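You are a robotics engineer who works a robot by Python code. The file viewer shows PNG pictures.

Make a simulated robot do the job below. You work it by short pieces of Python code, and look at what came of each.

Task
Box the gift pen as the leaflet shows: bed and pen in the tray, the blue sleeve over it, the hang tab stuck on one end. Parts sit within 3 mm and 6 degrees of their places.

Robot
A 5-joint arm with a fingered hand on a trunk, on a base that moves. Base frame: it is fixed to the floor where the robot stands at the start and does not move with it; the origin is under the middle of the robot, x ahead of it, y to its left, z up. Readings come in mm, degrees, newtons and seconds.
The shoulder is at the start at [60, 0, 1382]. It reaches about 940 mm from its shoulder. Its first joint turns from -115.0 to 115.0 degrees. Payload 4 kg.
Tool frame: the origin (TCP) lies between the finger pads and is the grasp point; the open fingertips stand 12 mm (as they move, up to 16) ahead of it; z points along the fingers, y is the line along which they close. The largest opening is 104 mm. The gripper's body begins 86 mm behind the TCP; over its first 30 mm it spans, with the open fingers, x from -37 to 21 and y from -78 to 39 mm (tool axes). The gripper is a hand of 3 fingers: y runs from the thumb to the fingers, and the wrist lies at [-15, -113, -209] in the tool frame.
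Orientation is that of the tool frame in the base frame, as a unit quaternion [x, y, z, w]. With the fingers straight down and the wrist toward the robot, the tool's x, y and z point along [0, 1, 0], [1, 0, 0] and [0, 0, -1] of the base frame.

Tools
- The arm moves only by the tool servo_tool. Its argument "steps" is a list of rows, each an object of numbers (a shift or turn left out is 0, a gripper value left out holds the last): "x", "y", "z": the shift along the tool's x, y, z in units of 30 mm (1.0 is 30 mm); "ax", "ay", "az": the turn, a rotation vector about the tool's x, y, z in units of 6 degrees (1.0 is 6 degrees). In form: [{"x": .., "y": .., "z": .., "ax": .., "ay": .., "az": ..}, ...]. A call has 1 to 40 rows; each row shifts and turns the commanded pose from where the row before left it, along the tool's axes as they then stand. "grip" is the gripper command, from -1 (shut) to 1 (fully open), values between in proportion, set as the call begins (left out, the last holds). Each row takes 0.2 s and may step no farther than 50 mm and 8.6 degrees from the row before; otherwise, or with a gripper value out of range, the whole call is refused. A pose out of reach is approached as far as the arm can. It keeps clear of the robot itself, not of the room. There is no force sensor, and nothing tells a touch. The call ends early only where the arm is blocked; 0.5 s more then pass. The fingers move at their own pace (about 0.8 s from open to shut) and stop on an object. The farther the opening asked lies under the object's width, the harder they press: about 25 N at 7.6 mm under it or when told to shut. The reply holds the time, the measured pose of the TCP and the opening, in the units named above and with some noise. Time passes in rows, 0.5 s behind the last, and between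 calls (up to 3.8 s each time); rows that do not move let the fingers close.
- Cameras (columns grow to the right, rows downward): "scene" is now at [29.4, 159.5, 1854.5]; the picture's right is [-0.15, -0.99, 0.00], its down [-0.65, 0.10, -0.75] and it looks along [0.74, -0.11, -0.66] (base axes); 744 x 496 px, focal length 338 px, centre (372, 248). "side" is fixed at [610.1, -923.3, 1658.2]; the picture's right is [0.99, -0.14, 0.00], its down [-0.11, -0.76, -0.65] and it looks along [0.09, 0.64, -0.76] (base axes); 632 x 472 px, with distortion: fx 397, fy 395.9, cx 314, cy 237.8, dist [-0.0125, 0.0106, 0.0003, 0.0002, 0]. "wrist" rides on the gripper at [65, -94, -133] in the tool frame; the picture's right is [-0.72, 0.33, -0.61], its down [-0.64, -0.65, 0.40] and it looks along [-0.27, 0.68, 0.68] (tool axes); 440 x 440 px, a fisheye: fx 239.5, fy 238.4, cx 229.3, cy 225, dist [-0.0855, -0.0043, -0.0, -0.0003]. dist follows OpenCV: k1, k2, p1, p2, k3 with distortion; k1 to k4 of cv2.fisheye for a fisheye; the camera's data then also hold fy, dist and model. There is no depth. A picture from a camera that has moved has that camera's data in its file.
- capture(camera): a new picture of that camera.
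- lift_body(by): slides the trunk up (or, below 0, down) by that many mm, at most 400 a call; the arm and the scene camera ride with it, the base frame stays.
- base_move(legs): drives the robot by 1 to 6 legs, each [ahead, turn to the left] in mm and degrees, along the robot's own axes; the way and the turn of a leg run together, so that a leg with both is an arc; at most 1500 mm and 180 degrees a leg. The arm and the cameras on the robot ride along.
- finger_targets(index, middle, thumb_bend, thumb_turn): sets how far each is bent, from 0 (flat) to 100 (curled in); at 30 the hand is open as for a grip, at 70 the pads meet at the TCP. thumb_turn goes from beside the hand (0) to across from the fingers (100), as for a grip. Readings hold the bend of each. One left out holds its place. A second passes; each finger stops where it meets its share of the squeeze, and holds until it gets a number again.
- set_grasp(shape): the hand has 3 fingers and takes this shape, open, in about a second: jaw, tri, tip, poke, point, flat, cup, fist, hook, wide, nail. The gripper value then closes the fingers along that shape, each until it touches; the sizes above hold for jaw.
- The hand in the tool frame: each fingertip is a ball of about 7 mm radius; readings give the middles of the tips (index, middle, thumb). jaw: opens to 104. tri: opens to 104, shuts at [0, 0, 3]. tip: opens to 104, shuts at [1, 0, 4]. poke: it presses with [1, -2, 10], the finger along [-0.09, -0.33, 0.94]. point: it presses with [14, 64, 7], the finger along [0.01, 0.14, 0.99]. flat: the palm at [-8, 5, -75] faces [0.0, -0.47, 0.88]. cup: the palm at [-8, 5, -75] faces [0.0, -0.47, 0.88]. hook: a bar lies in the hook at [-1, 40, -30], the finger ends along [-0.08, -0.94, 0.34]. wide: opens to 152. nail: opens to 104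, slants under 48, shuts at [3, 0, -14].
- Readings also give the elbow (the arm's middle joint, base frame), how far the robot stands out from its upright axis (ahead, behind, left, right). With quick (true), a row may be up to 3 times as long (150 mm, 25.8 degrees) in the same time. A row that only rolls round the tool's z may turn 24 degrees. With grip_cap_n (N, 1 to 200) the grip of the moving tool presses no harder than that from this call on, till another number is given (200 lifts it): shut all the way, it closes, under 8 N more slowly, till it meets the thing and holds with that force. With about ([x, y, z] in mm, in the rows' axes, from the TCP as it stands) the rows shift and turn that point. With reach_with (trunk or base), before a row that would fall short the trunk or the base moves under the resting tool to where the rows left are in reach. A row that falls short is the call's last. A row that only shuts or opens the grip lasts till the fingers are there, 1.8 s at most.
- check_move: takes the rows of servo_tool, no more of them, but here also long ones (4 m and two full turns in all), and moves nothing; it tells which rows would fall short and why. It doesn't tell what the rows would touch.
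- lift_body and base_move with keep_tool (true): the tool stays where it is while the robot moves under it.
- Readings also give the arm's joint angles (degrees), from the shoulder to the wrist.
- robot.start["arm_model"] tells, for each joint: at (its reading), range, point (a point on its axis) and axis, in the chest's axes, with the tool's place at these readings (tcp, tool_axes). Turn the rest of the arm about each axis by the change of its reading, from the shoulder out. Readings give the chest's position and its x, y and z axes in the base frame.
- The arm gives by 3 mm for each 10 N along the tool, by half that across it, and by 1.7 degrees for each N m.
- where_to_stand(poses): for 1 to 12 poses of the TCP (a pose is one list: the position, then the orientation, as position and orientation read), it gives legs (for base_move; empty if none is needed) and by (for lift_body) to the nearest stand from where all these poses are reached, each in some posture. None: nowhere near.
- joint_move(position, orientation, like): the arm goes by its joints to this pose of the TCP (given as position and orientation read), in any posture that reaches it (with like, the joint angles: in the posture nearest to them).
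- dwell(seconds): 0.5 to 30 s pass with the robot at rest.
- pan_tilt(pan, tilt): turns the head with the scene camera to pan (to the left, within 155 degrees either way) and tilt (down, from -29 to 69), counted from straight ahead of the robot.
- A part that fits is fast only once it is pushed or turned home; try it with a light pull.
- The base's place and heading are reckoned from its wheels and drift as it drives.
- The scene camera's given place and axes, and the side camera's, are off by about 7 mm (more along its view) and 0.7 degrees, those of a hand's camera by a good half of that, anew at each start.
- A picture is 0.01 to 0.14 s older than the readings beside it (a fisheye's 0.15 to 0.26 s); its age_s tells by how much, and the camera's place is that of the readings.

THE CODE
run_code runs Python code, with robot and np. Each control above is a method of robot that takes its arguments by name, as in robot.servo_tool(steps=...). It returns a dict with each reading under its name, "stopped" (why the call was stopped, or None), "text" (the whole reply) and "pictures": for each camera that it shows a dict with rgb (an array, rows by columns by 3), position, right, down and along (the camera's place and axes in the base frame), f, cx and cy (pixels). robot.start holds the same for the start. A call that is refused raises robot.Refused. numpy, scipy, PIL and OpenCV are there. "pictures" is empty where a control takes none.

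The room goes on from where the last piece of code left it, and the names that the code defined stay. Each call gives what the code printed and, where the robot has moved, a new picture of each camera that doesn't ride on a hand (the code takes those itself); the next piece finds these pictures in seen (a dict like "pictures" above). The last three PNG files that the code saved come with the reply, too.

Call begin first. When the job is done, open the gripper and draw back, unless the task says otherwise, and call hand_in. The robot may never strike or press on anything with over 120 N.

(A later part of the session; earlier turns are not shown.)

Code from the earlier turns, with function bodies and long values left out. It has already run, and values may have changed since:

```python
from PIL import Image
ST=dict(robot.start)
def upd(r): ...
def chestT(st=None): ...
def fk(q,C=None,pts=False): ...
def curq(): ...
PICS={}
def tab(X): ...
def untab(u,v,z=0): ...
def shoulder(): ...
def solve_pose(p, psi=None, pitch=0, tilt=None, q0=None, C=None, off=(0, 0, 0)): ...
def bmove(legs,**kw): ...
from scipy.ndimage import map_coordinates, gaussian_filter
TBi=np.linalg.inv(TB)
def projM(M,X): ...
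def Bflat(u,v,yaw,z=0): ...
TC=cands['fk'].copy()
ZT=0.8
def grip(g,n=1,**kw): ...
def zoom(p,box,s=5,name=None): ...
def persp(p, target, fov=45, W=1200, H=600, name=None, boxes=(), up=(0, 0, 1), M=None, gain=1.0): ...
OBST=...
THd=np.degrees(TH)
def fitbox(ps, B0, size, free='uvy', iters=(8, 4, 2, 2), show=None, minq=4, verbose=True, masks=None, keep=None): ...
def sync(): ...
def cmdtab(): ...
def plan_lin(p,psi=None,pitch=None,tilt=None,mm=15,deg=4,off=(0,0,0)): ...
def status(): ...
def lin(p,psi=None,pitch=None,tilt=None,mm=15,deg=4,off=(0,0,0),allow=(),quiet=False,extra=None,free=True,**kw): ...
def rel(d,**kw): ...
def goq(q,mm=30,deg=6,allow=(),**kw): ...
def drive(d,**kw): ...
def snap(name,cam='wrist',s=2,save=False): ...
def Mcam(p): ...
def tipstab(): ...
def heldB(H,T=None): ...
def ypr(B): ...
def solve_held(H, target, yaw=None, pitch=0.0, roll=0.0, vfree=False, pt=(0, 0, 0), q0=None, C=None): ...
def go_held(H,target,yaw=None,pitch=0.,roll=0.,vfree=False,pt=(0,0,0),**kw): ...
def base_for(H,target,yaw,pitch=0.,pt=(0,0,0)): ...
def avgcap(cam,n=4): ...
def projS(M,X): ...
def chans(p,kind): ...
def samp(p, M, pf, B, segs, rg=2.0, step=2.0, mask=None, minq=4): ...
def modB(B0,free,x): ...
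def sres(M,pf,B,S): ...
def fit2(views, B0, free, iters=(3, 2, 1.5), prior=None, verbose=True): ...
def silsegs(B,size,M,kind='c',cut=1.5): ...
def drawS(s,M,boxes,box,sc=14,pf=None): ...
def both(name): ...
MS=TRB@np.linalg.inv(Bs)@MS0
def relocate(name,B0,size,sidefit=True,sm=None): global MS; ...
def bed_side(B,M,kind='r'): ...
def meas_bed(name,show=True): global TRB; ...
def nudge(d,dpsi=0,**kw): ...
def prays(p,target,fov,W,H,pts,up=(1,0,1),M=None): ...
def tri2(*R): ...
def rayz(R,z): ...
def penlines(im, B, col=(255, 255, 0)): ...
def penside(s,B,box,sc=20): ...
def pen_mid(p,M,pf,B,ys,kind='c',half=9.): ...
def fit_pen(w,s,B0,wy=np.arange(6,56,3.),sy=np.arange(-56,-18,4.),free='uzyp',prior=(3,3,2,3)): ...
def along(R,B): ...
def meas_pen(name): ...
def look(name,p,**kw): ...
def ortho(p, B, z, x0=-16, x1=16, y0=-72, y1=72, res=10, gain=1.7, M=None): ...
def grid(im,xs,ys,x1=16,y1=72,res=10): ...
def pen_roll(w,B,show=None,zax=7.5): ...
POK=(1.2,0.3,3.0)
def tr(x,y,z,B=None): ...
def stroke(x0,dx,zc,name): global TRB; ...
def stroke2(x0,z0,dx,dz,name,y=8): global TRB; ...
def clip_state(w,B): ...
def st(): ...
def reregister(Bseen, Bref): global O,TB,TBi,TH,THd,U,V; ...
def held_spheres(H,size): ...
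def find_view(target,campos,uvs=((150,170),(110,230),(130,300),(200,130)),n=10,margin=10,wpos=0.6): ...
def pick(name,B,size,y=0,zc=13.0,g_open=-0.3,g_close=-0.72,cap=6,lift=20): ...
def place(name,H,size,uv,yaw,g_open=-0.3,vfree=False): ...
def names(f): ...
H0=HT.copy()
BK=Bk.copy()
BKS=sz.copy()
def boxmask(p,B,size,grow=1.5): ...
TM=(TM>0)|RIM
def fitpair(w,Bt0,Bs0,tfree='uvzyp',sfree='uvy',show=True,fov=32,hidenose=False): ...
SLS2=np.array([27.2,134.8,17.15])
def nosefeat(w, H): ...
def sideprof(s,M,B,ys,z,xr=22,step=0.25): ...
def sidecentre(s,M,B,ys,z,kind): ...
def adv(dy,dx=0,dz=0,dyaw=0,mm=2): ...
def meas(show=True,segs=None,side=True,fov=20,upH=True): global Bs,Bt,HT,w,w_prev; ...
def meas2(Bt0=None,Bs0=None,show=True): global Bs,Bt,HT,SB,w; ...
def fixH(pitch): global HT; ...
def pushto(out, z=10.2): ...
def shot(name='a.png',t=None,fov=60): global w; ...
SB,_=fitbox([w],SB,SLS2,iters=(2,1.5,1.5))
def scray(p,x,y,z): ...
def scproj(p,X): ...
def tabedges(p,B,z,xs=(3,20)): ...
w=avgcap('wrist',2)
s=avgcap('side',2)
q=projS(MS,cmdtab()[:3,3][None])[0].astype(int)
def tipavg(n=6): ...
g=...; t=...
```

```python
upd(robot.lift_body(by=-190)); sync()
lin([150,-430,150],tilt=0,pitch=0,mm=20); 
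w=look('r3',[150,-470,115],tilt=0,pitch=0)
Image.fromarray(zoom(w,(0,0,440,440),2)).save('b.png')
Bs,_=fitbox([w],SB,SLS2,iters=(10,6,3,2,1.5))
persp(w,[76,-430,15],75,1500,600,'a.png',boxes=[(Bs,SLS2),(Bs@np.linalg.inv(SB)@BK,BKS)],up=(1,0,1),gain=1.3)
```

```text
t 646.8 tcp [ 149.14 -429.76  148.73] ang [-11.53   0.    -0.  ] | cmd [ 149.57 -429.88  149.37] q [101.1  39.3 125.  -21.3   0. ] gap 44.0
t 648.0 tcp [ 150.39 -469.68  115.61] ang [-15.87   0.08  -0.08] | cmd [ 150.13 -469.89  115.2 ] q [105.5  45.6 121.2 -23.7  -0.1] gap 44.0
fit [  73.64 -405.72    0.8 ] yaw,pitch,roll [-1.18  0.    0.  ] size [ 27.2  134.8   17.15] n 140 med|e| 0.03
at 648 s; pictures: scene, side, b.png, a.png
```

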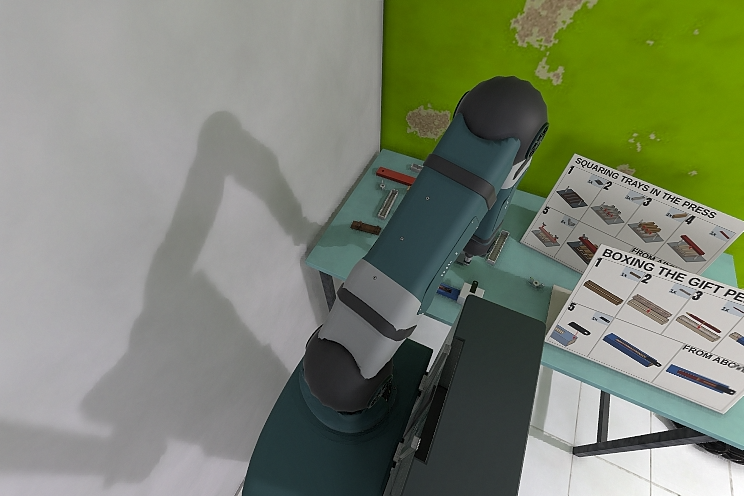

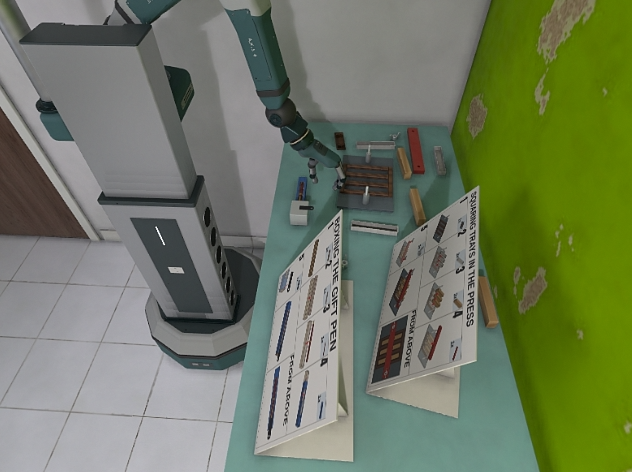

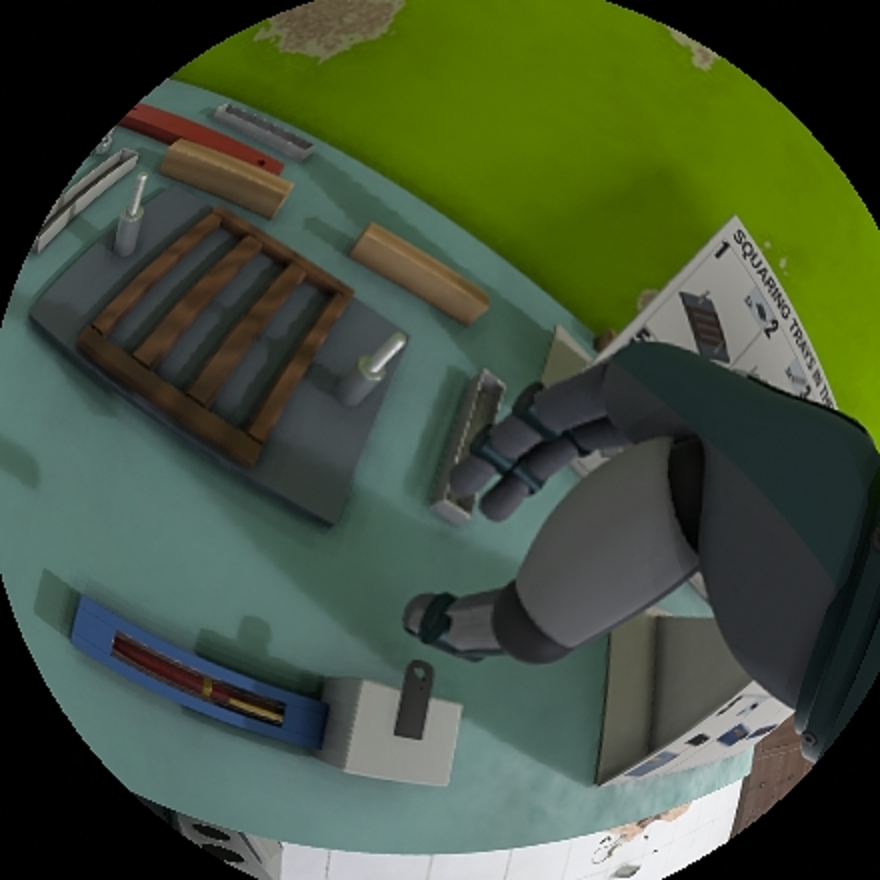

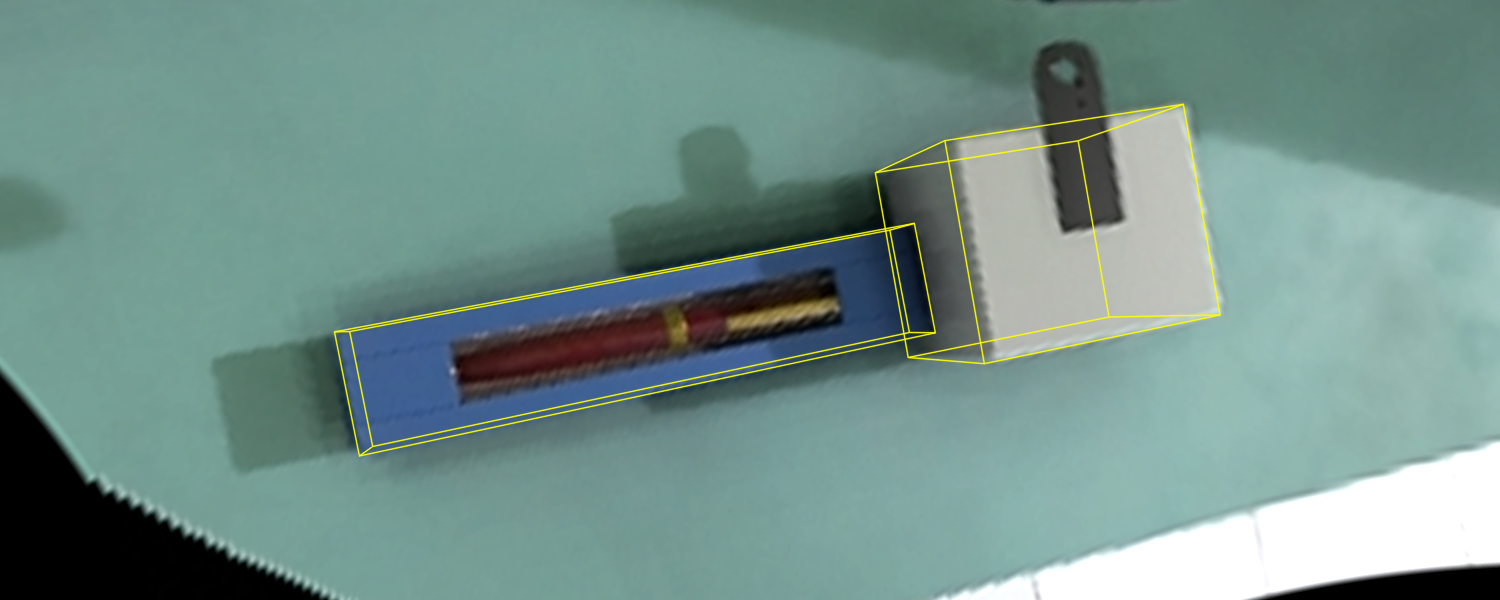

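```python
reregister(Bs,SB); sync()
BK=Bflat(78.2,-499.0,-1.7,ZT); BKS=np.array([48.6,57.8,44.7]); OBST['block']=(BK,BKS)
TABS=np.array([15.7,41.6,0.7])
# tab frame: like the box, x across, y along, hole end toward -y
TABB=Bflat(*tr(21.4,0,0,BK)[:2],90-1.7,ZT+44.7); OBST['tab']=(TABB,TABS)
print(tab(shoulder()), TABB[:3,3])
def chest_at(v):
    C=chestT().copy(); d=v-tab(shoulder())[1]; C[:3,3]+=C[:3,0]*d; return C
PIN=np.array([0.1,-0.1,3.6])
for v in (-1000,-1100,-1150,-1200):
    q,t,e=solve_pose(untab(*tr(0,-13.5,0.4,TABB)),psi=88.3+THd,pitch=0,q0=np.array([35,70,60,0,-50.]),C=chest_at(v),off=PIN)
    print(v,q,'tilt',round(t,1),'err',round(e,2))
```

```text
frame moved [-1.33 -3.38  0.  ] -0.5028366991090079
[-333.11 -347.79  450.31] [  99.59 -499.63   45.5 ]
-1000 [ 40.09  69.43  86.53 -26.05 -50.94] tilt -36.5 err 0.0
-1100 [ 35.49  78.6   60.45  -5.38 -44.04] tilt -30.2 err 0.0
-1150 [ 33.51  88.06  38.87   8.03 -41.22] tilt -27.8 err 0.0
-1200 [ 31.76 101.08  12.31  19.82 -40.19] tilt -28.0 err 20.11
at 648 s; pictures: none, as the robot has not moved
```

```python
lin([75,-400,110],tilt=0,pitch=0,mm=20,quiet=True)
d=base_for(H0,[SB[0,3],SB[1,3],0.8],ypr(SB)[0]); print(d)
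drive(d)
w=look('bx1',tr(0,0,75,SB),psi=ypr(SB)[0],pitch=0)
B,_=fitbox([w],SB,SLS2,iters=(5,3,2,2)); SB=B
HS=pick('sleeve',SB,SLS2,zc=13.6,g_open=-0.15,g_close=-0.6,cap=4,lift=0.01)
rel([0,5,4],mm=2,allow=('table',),quiet=True); rel([0,25,25],mm=5)
w=avgcap('wrist',2); Bh=heldB(HS,TBi@w['Tm']); persp(w,Bh[:3,3]+[0,0,8],65,1500,500,'a.png',boxes=[(Bh,SLS2)],up=(1,0,1),gain=1.4)
```

```text
-65.20167321840967
base tab [-335.19 -471.69] hd 90.0325000918298 shoulder [-332.27 -412.68  451.24] tcp [  75.49 -465.14  110.3 ]
t 653.1 tcp [  73.96 -402.19   76.16] ang [-0.66  0.   -0.01] | cmd [  74.46 -402.27   75.98] q [ 90.8  49.7 134.7 -41.4   0. ] gap 44.0
fit [  74.93 -402.62    0.8 ] yaw,pitch,roll [-0.67  0.    0.  ] size [ 27.2  134.8   17.15] n 104 med|e| 0.04
gap 44.0 bend [53.0, 53.0, 53.0, 100.0] tips [[8.9, 29.7, 3.8], [-9.2, 29.9, 3.3], [0.6, -30.0, 3.2]] 
fit [  75.56 -402.91    0.8 ] yaw,pitch,roll [-0.65  0.    0.  ] size [ 27.2  134.8   17.15] n 75 med|e| 0.17
t 657.3 tcp [  76.99 -401.84   14.25] ang [-0.69  0.    0.  ] | cmd [  76.24 -402.59   14.37] q [ 90.8  61.7 127.6 -46.3   0. ] gap 44.0
fit [  75.09 -402.67    0.8 ] yaw,pitch,roll [-0.57  0.    0.  ] size [ 27.2  134.8   17.15] n 63 med|e| 0.09
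[[ 31.62   9.69   9.65]
 [ 31.78  -8.41  10.15]
 [-28.1    1.52  10.25]]
gap 25.4 bend [61.0, 61.0, 60.0, 100.0] tips [[9.2, 19.3, 3.7], [-8.8, 18.3, 4.5], [-0.2, -19.5, 3.3]] 
fit [  76.02 -402.51    0.8 ] yaw,pitch,roll [-0.52  0.    0.  ] size [ 27.2  134.8   17.15] n 51 med|e| 0.03
t 659.7 tcp [  76.48 -401.76   14.17] ang [-0.66  0.07  0.  ] | cmd [  76.29 -402.42   14.34] q [ 90.8  61.7 127.7 -46.3   0. ] gap 24.6
t 662.8 tcp [  76.75 -372.22   44.42] ang [-0.74  0.15  2.87] | cmd [  76.44 -372.17   43.58] q [ 87.1  56.2 130.8 -43.9   4.8] gap 24.6
at 663 s; pictures: scene, side, c.png, a.png
```

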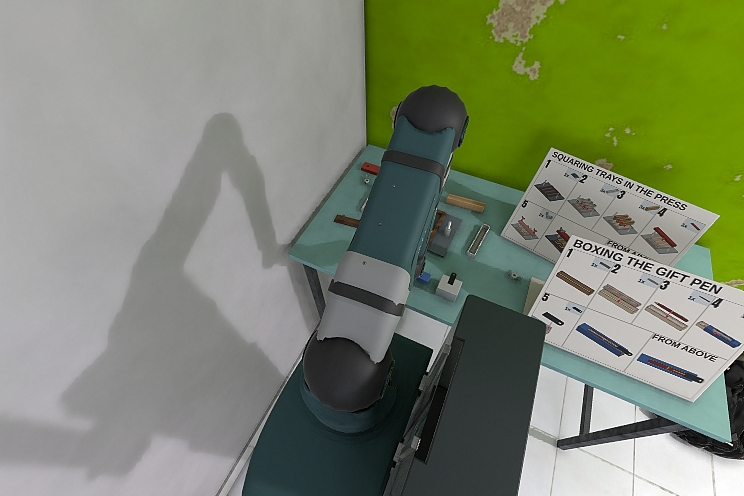

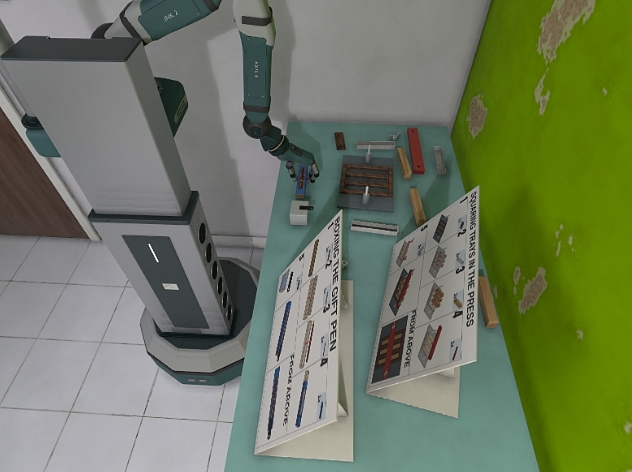

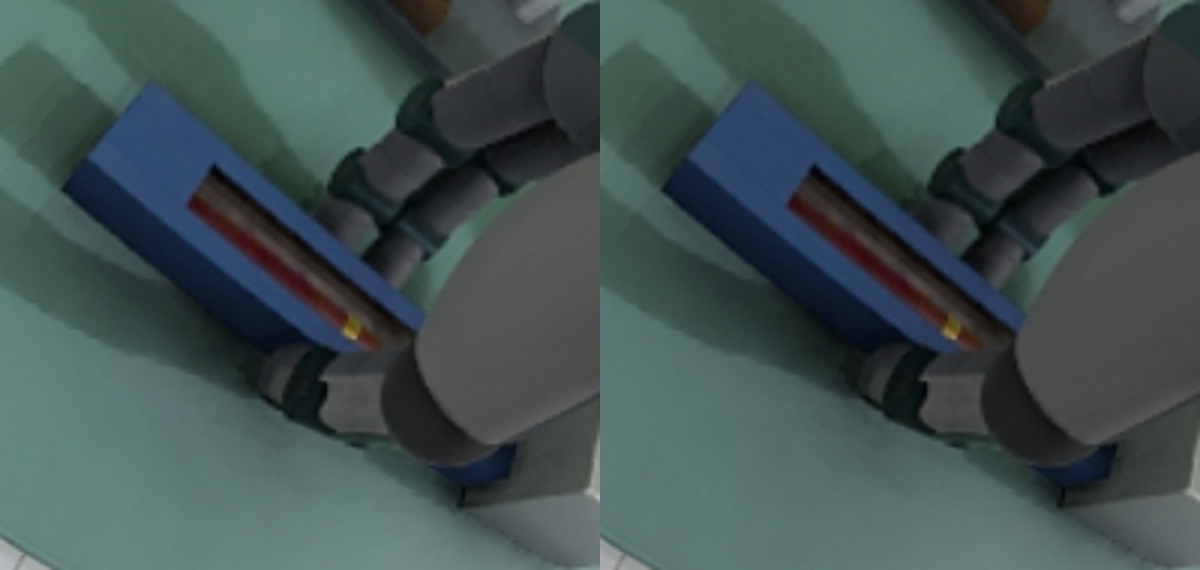

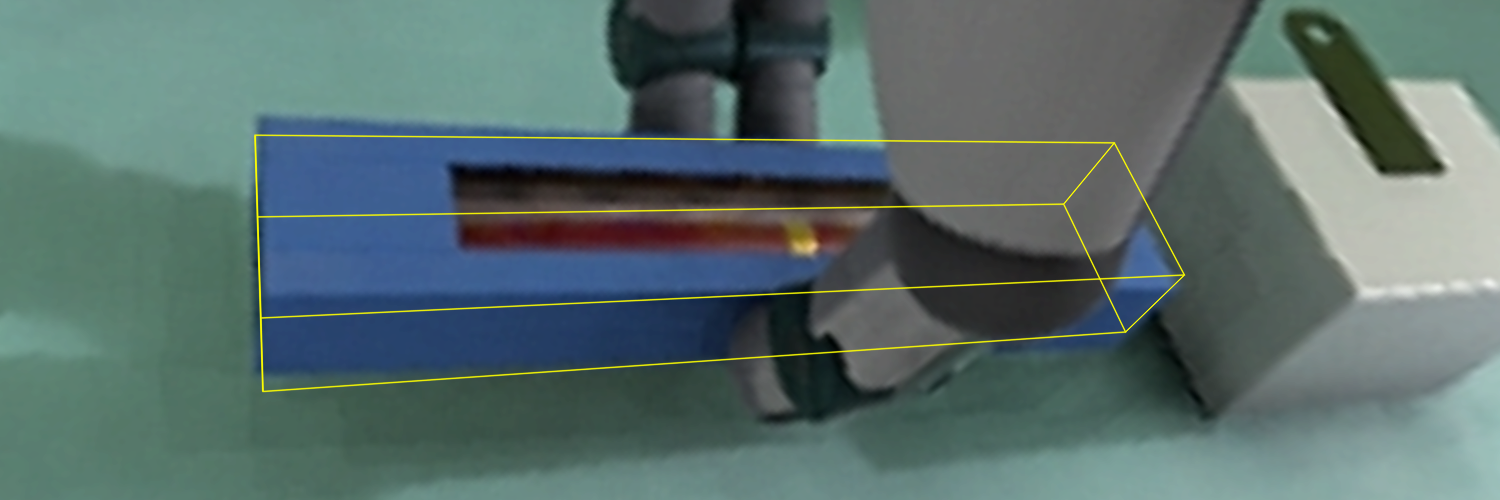

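```python
B,_=fitbox([w],Bh,SLS2,free='uvyp',iters=(4,3,2,1.5),masks=[TM]); HS=np.linalg.inv(TBi@w['Tm'])@B
ex=held_spheres(HS,SLS2)
lin([95,-290,45],tilt=0,pitch=0,mm=10,deg=2,extra=ex)
for i in range(3):
    lin([95,-240,45],tilt=0,pitch=0,mm=10,deg=2,extra=ex,quiet=True)
    drive(-110)
lin([95,-305,45],tilt=0,pitch=0,mm=10,deg=2,extra=ex)
w=avgcap('wrist',2); Bh=heldB(HS,TBi@w['Tm']); persp(w,Bh[:3,3]+[0,0,8],65,1500,500,'a.png',boxes=[(Bh,SLS2)],up=(1,1,1),gain=1.4); print(ypr(Bh))
```

```text
fit [  75.95 -371.95   30.98] yaw,pitch,roll [-1.15  5.63  0.08] size [ 27.2  134.8   17.15] n 85 med|e| 0.19
t 665.0 tcp [  97.22 -289.46   44.96] ang [14.09 -0.25 -0.04] | cmd [  95.44 -289.89   44.99] q [ 76.1  56.2 125.1 -38.6  -0.1] gap 24.6
base tab [-330.59 -586.28] hd 89.83250009182979 shoulder [-332.38 -523.81  451.46] tcp [  94.33 -351.66   45.  ]
base tab [-333.57 -696.94] hd 89.93250009182978 shoulder [-332.66 -632.58  450.88] tcp [  95.16 -348.83   45.5 ]
base tab [-332.46 -803.17] hd 90.1325000918298 shoulder [-332.63 -744.98  450.54] tcp [  94.98 -351.83   45.9 ]
t 679.7 tcp [  95.44 -305.69   44.99] ang [44.18  0.    0.04] | cmd [  95.22 -305.34   45.  ] q [ 45.6  64.4  92.  -13.4   0.1] gap 24.6
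[43.78  2.81 -0.09]
at 680 s; pictures: scene, side, a.png
```

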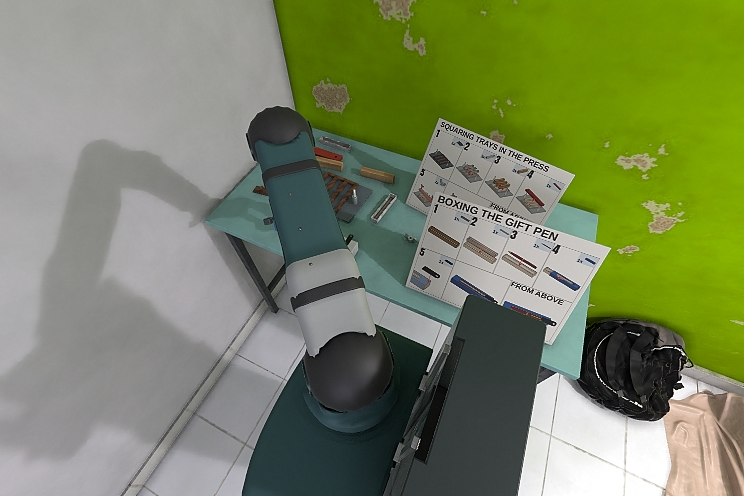

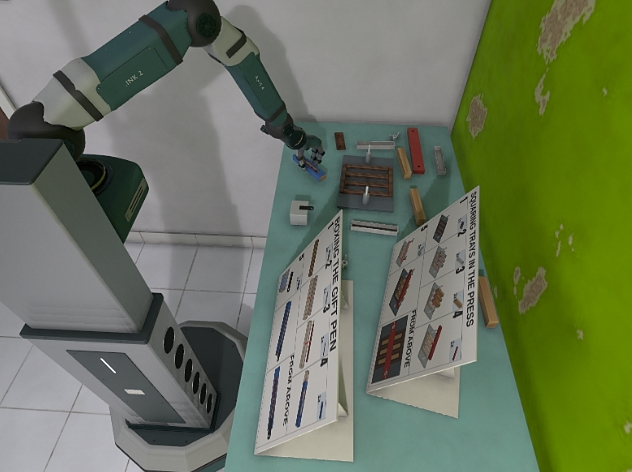

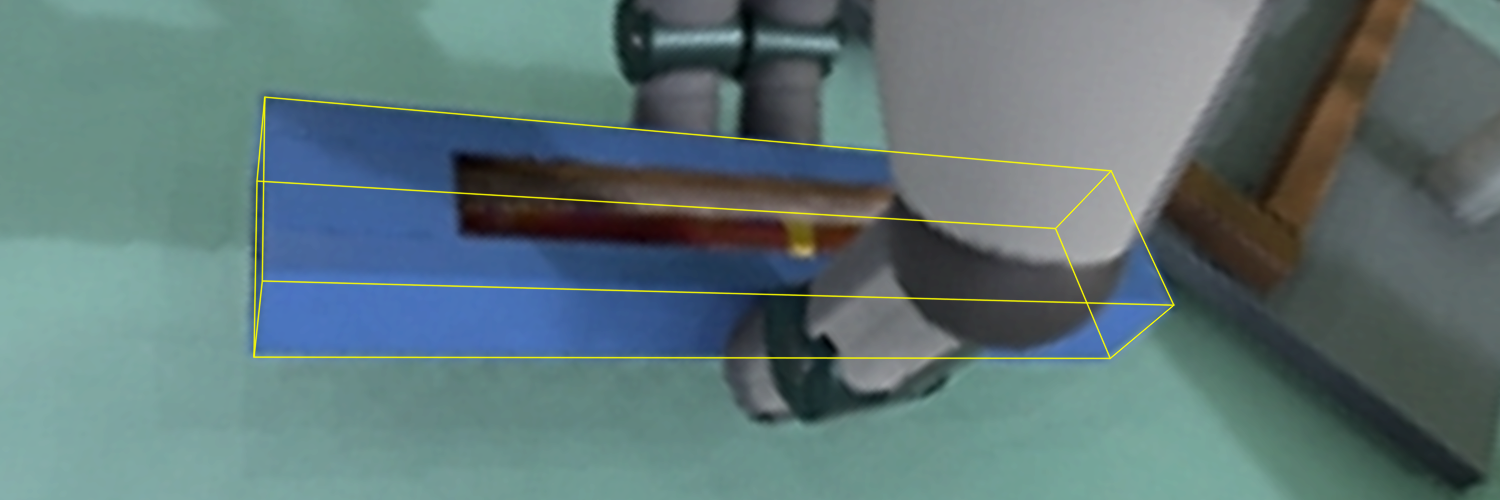

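```python
go_held(HS,[92,-305,10],yaw=None,pitch=0.,mm=6,deg=1.5)
go_held(HS,[92,-305,ZT+0.2],yaw=None,pitch=0.,mm=2,allow=('table',),free=False)
Bx=heldB(HS); grip(-0.15,2); upd(robot.dwell(seconds=0.5)); rel([0,0,55],mm=8,allow=('table',),quiet=True)
w=avgcap('wrist',3); SB,_=fitbox([w],Bflat(Bx[0,3],Bx[1,3],ypr(Bx)[0],ZT),SLS2,iters=(5,3,2,2)); OBST['sleeve']=(SB,SLS2)
w=look('bx2',tr(75,-30,90,SB),tilt=0,pitch=0); print(np.linalg.inv(SB)@Mcam(w)[:,3])
SB,_=fitbox([w],SB,SLS2,iters=(3,2,1.5,1.5))
im=ortho(w,SB,17.15,x0=-20,x1=20,y0=-75,y1=75,res=12,gain=1.5); Image.fromarray(np.concatenate([im,grid(im,[-13.6,13.6],[67.4,45.1,-45.1,-67.4],20,75,12)],0)).save('a.png')
```

```text
held -> [  92. -305.   10.] [48.2  0.   0. ]
t 680.8 tcp [  92.27 -304.12   23.64] ang [48.6   0.   -2.82] | cmd [  91.91 -303.84   23.48] q [ 45.   67.5  90.  -14.6  -4.7] gap 24.6
held -> [  92. -305.    1.] [48.19  0.   -0.  ]
t 682.1 tcp [  91.58 -303.49   14.16] ang [48.6   0.06 -2.82] | cmd [  91.73 -303.7    14.4 ] q [ 45.   68.9  89.1 -15.   -4.7] gap 24.6
gap 43.7 bend [53.0, 53.0, 53.0, 100.0] tips [[9.7, 29.2, 3.3], [-9.2, 28.2, 3.5], [0.2, -29.7, 3.7]] 
fit [  92.11 -305.65    0.8 ] yaw,pitch,roll [48.34  0.    0.  ] size [ 27.2  134.8   17.15] n 108 med|e| 0.02
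t 687.1 tcp [ 164.62 -269.5    91.16] ang [42.45  0.1  -0.06] | cmd [ 164.42 -269.54   90.87] q [47.5 65.8 76.   1.3 -0.1] gap 43.7
[ -8.98  45.73 216.64   1.  ]
fit [  92.2  -304.99    0.8 ] yaw,pitch,roll [48.28  0.    0.  ] size [ 27.2  134.8   17.15] n 152 med|e| 0.03
at 688 s; pictures: scene, side, a.png
```

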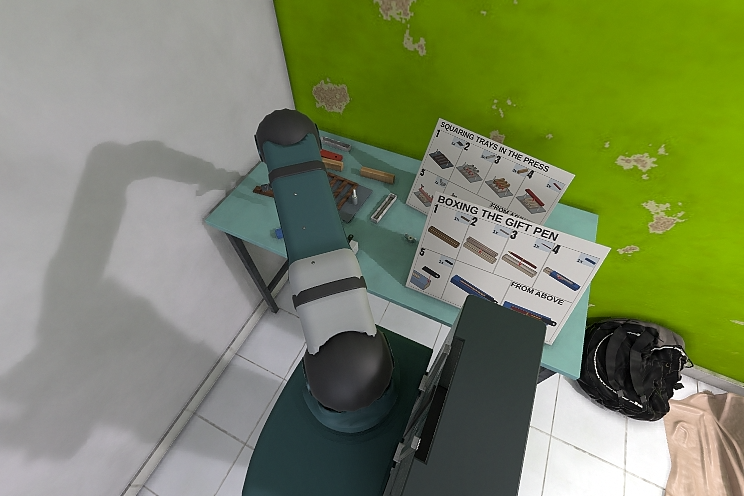

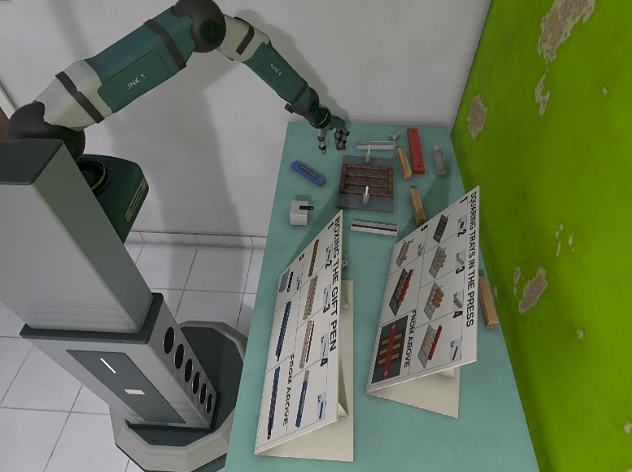

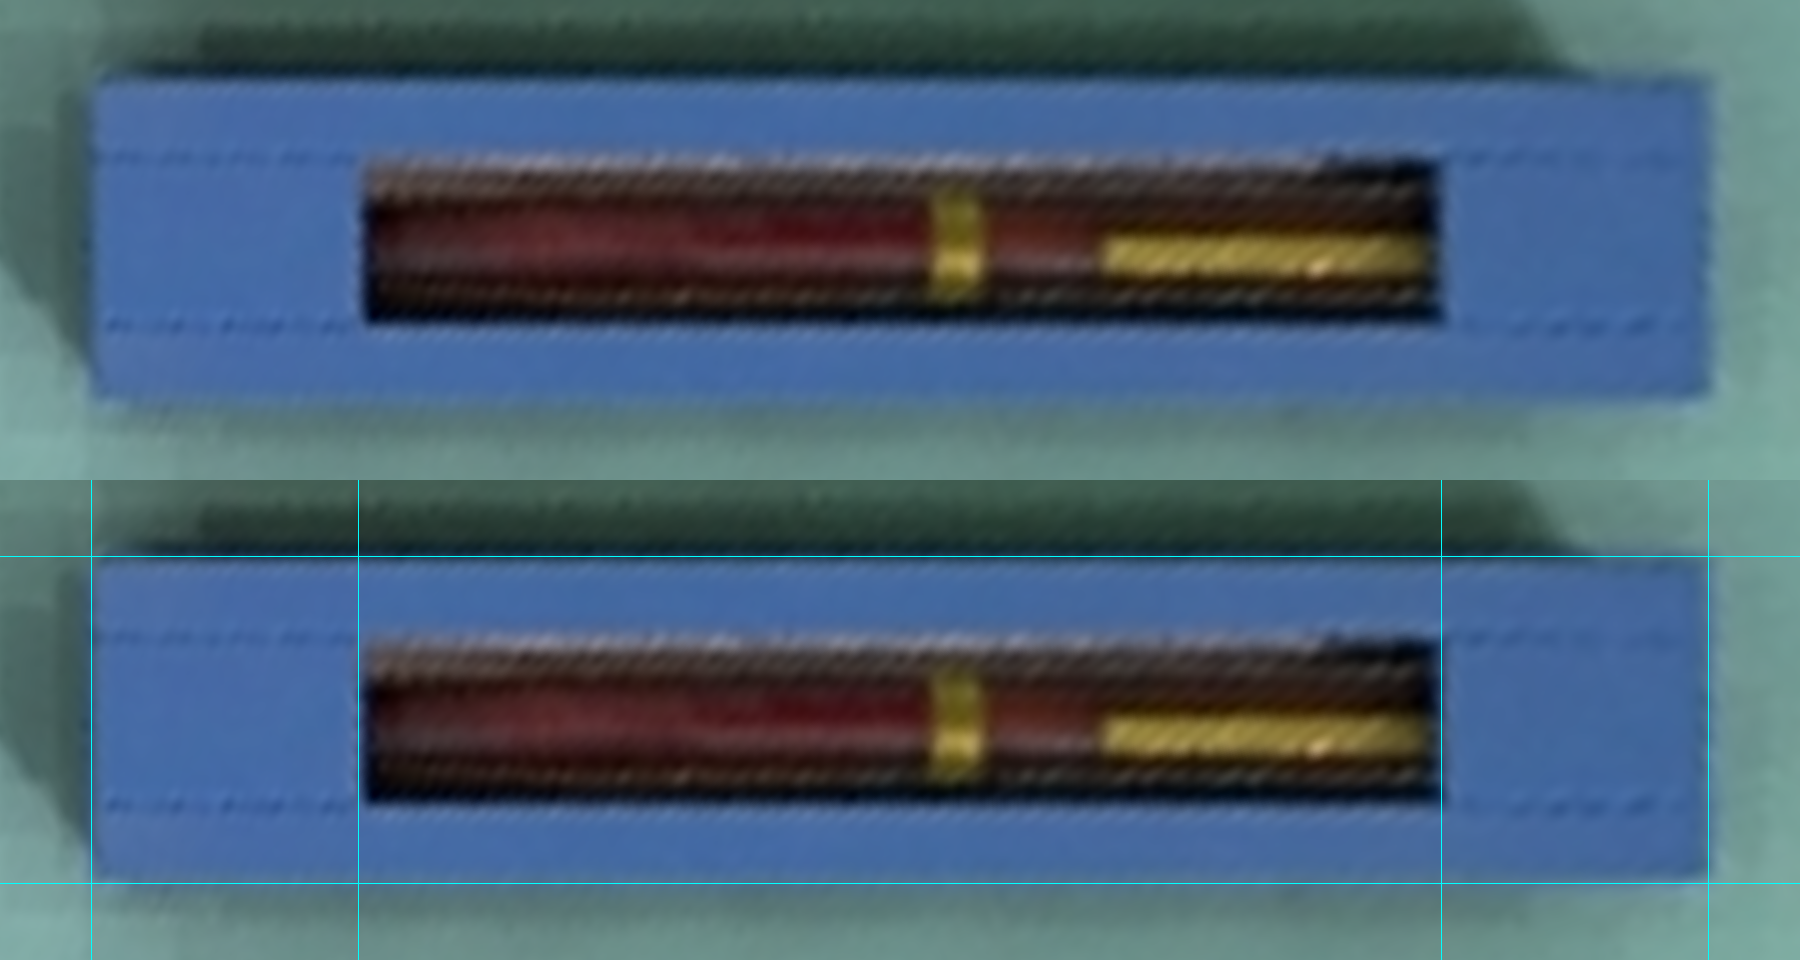

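```python
def overcam(pt,z=100,name='x'):
    # put the wrist camera above pt (tool down)
    p=np.array([pt[0],pt[1],z]); 
    for i in range(3):
        q,_,e=solve_pose(untab(*p),tilt=0,pitch=0,q0=curq()); c=(TBi@fk(q)@TC)[:3,3]; p[:2]+=np.array(pt[:2])-c[:2]
    return look(name,p,tilt=0,pitch=0)
ims=[]
for y,nm in ((-67.4,'e1'),(67.4,'e2')):
    w=overcam(tr(-25,y,0,SB),95,nm); B,_=fitbox([w],SB,SLS2,iters=(3,2,1.5,1.5)); print(np.linalg.inv(B)@Mcam(w)[:,3])
    ims.append(grid(ortho(w,B,17.15,x0=-20,x1=20,y0=-75,y1=75,res=12,gain=1.5),[],[67.4,-67.4],20,75,12))
Image.fromarray(np.concatenate(ims,0)).save('a.png')
```

```text
t 689.2 tcp [ 239.99 -377.83   94.53] ang [31.28  0.22  0.03] | cmd [ 239.28 -377.45   94.91] q [58.5 64.4 78.4  0.4  0.1] gap 43.7
fit [  91.95 -305.78    0.8 ] yaw,pitch,roll [48.36  0.    0.  ] size [ 27.2  134.8   17.15] n 99 med|e| 0.06
[-23.45 -68.08 220.57   1.  ]
t 691.5 tcp [ 137.6  -261.94   93.29] ang [44.24  0.19  0.05] | cmd [ 137.57 -261.9    94.66] q [45.5 63.8 80.2 -0.8  0.1] gap 43.7
fit [  91.4  -304.76    0.8 ] yaw,pitch,roll [48.29  0.    0.  ] size [ 27.2  134.8   17.15] n 164 med|e| 0.04
[-23.93  67.48 219.34   1.  ]
at 692 s; pictures: scene, side, a.png
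```

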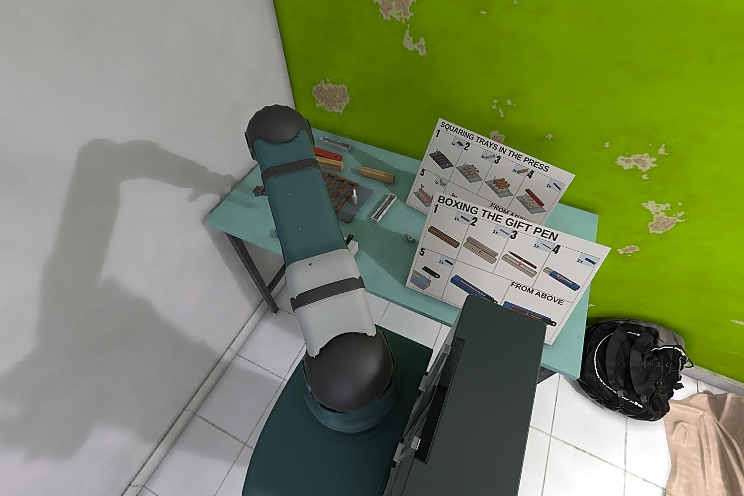

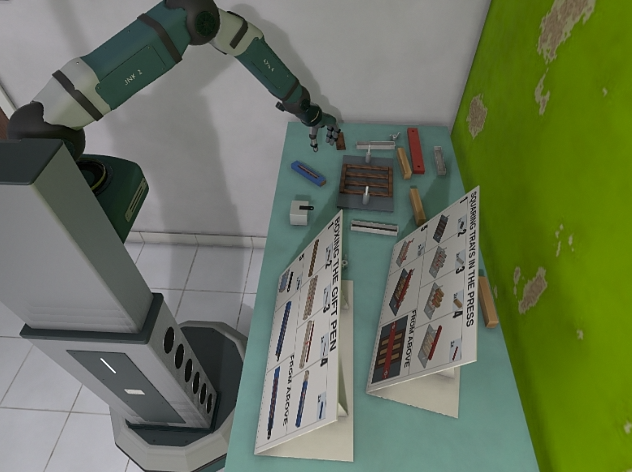

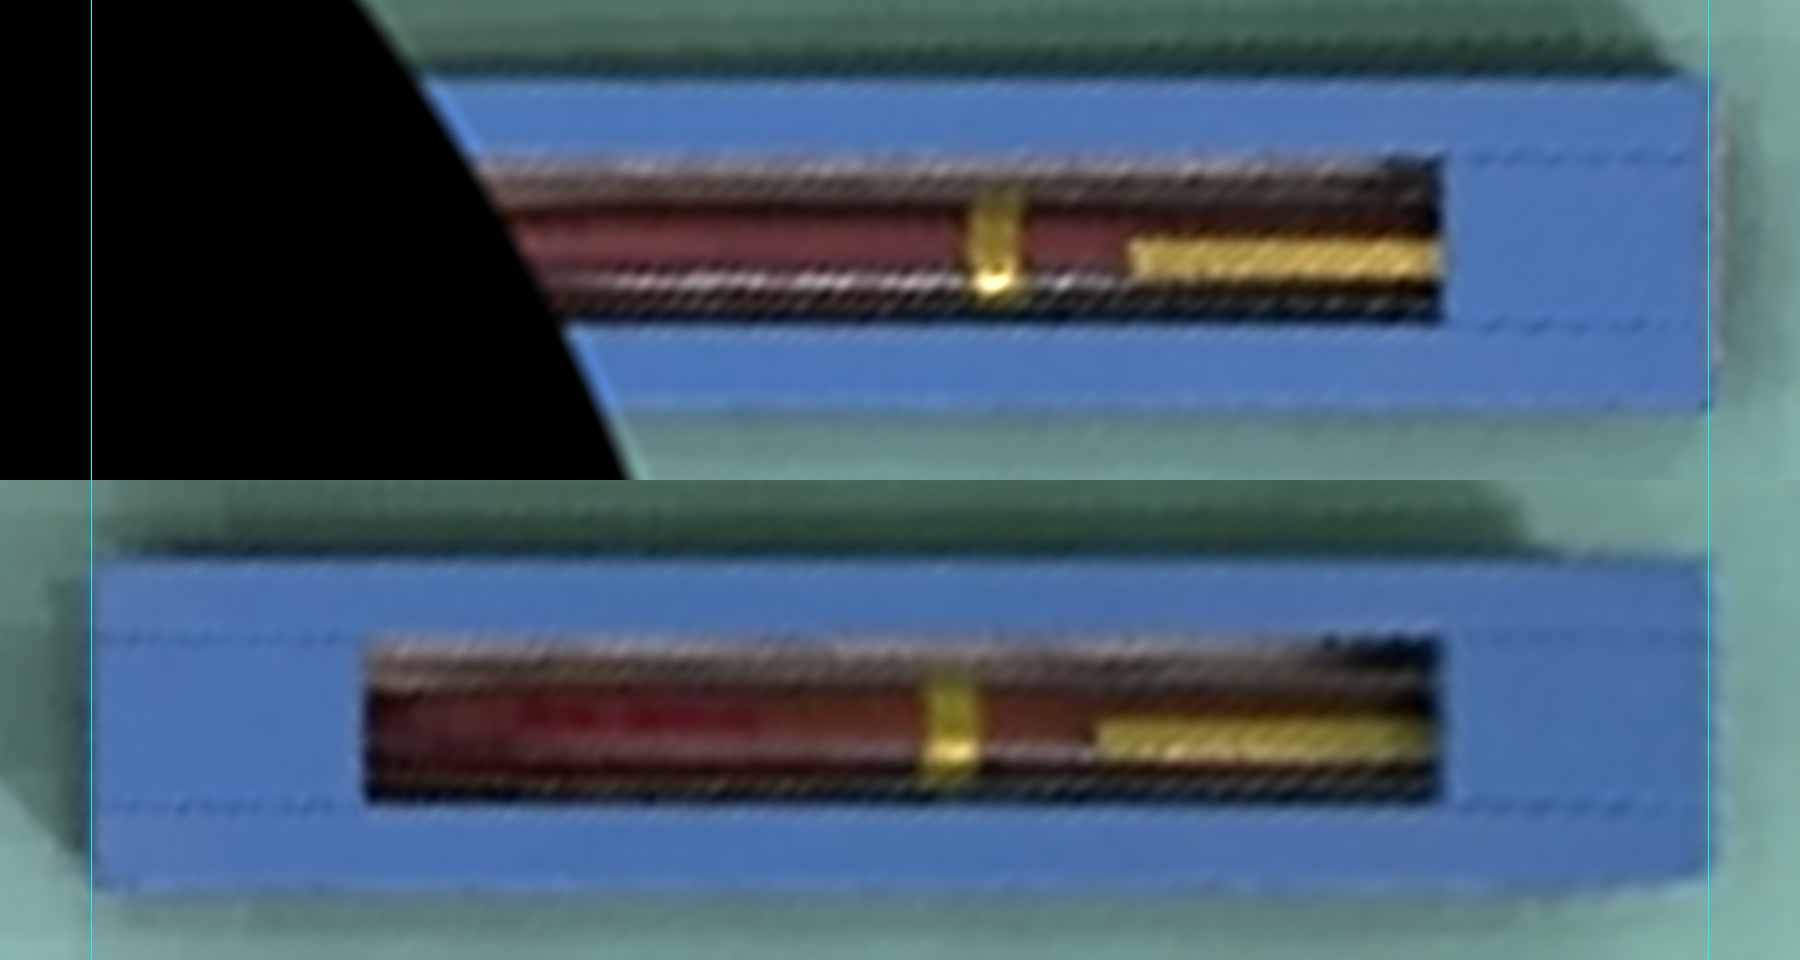

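```python
SB=Bflat(91.8,-305.2,48.3,ZT); OBST['sleeve']=(SB,SLS2)
upd(robot.set_grasp(shape='poke'))
p=tr(0,-67.4-14,0,SB)
lin([p[0],p[1],70],tilt=6,pitch=0,off=POK,mm=20,quiet=True); lin([p[0],p[1],16.5],tilt=6,pitch=0,off=POK,mm=8)
w=avgcap('wrist',3); B,_=fitbox([w],SB,SLS2,iters=(3,2,1.5,1.5)); print((tipstab()[0]-B[:3,3])@B[:3,:3])
p=tr(0,-67.4-7+2.0,0,B)
lin([p[0],p[1],16.5],tilt=6,pitch=0,off=POK,mm=1,allow=('sleeve',),free=False)
w=avgcap('wrist',3); B2,_=fitbox([w],B,SLS2,iters=(3,2,1.5,1.5)); print((tipstab()[0]-B2[:3,3])@B2[:3,:3])
p=tr(0,-67.4-16,0,B); lin([p[0],p[1],16.5],tilt=6,pitch=0,off=POK,mm=4,allow=('sleeve',),quiet=True); rel([0,0,75],mm=20,quiet=True)
w=overcam(tr(-25,-67.4,0,SB),95,'e1'); B,_=fitbox([w],SB,SLS2,iters=(3,2,1.5,1.5)); print(np.linalg.inv(B)@Mcam(w)[:,3])
Image.fromarray(grid(ortho(w,B,17.15,x0=-20,x1=20,y0=-75,y1=75,res=12,gain=1.5),[],[67.4,-67.4],20,75,12)).save('a.png')
```

```text
t 697.1 tcp [ 153.87 -359.85   17.84] ang [28.45 -0.    6.02] | cmd [ 153.2  -360.63   19.05] q [ 53.5  69.   88.4 -14.8   9.9] gap 0.0
fit [  90.2  -304.83    0.8 ] yaw,pitch,roll [48.39  0.    0.  ] size [ 27.2  134.8   17.15] n 145 med|e| 0.25
[  1.89 -81.21  14.14]
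t 699.8 tcp [ 144.09 -353.95   18.98] ang [29.06 -0.04  6.22] | cmd [ 144.81 -354.36   19.36] q [ 52.6  68.6  89.4 -15.5  10.3] gap 0.0
fit [  88.53 -301.64    0.8 ] yaw,pitch,roll [47.96  0.    0.  ] size [ 27.2  134.8   17.15] n 154 med|e| 0.04
[ -0.95 -73.33  15.29]
t 703.3 tcp [ 238.59 -376.27   94.74] ang [31.26  0.28  0.13] | cmd [ 238.69 -377.3    94.95] q [58.4 64.2 78.7  0.4  0.2] gap 0.0
fit [  89.54 -303.03    0.8 ] yaw,pitch,roll [47.93  0.    0.  ] size [ 27.2  134.8   17.15] n 81 med|e| 0.04
[-23.54 -70.37 221.08   1.  ]
at 704 s; pictures: scene, side, a.png
```

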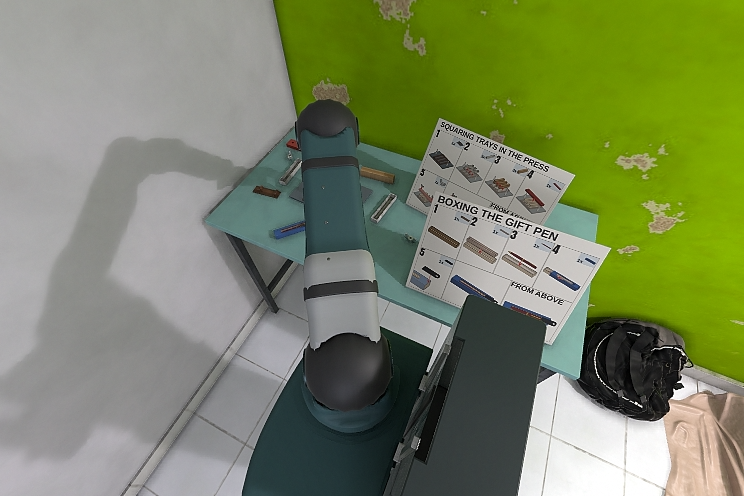

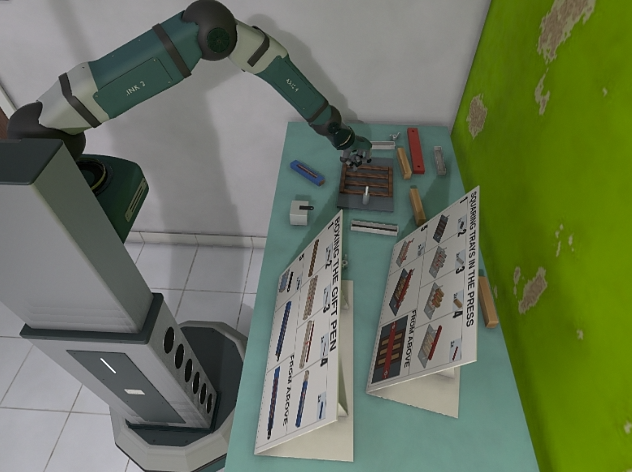

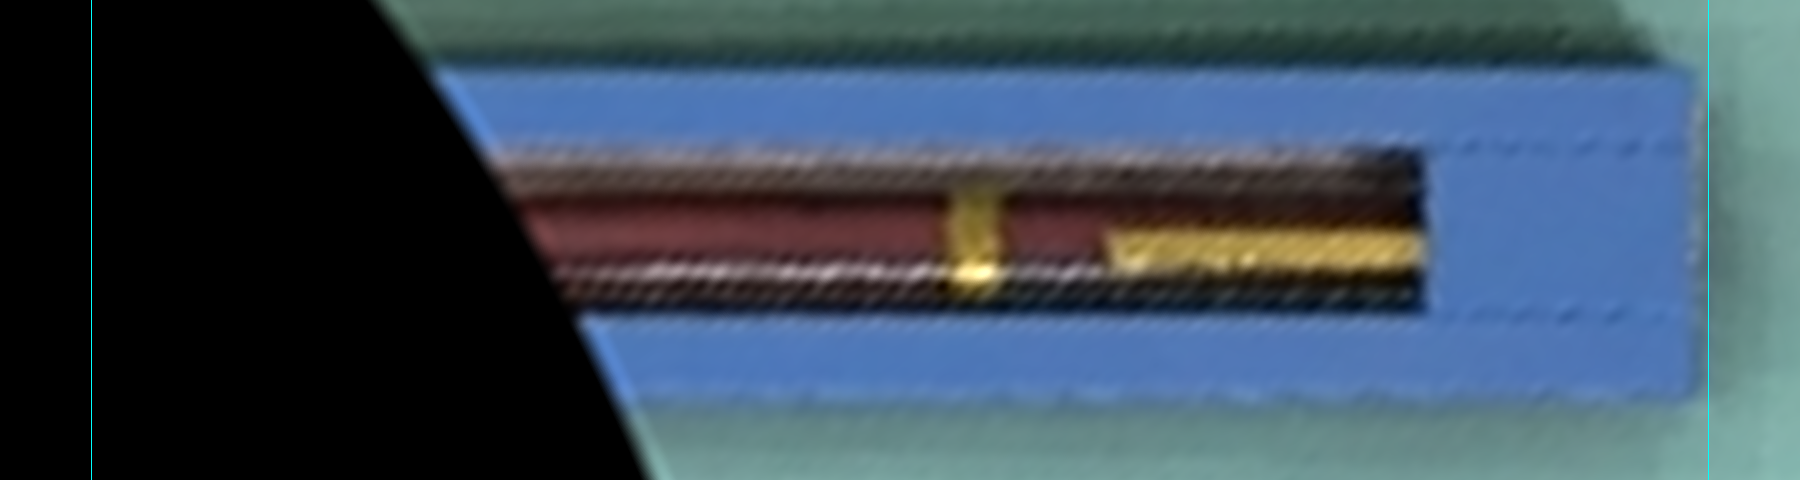

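```python
SB=Bflat(88.9,-302.3,47.95,ZT); OBST['sleeve']=(SB,SLS2)
upd(robot.set_grasp(shape='tip')); grip(-0.42,1,grip_cap_n=3)
VS=-1115
q,t,e=solve_pose(untab(*(tr(0,-13.5,0.4,TABB)+[-20,-10,85])),psi=88.3+THd,pitch=0,q0=np.array([35,70,60,0,-45.]),C=chest_at(VS),off=PIN); print(q,t,e,(TBi@fk(q))[:3,3])
lin([150,-300,140],tilt=0,pitch=0,mm=25,quiet=True)
goq(q,mm=25,deg=5); status()
drive(VS-tab(shoulder())[1]); status()
w=avgcap('wrist',3); PICS['tp0']=w
Image.fromarray(zoom(w,(0,0,440,440),2)).save('b.png')
persp(w,[90,-480,35],50,1200,700,'a.png',boxes=[(BK,BKS),(TABB,TABS)],gain=1.2)
```

```text
gap 28.7 bend [58.0, 93.0, 59.0, 100.0] tips [[0.1, 22.1, 4.0], [-9.0, -3.9, -47.9], [0.8, -22.1, 3.3]] 
[ 33.96  65.88  70.39  -1.74 -42.16] -28.57144929108206 9.079651755779493e-13 [  92.46 -138.73  134.11]
t 711.2 tcp [  94.19 -138.83  136.52] ang [ 88.23  -0.32 -28.81] | cmd [  94.19 -138.83  136.52] q [ 34.1  65.5  70.9  -2.2 -42.2] gap 28.5
t 711.2 tcp [  94.19 -138.83  136.52] ang [ 88.23  -0.32 -28.81] | cmd [  94.19 -138.83  136.52] q [ 34.1  65.5  70.9  -2.2 -42.2] gap 28.5
base tab [ -334.86 -1167.71] hd 89.83250009182979 shoulder [ -335.88 -1107.     451.06] tcp [  92.44 -503.58  134.4 ]
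t 714.1 tcp [  92.86 -504.22  135.08] ang [ 87.89  -0.27 -28.66] | cmd [  92.86 -504.22  135.08] q [ 34.1  65.6  70.9  -2.2 -42.1] gap 28.5
at 714 s; pictures: scene, side, b.png, a.png
```

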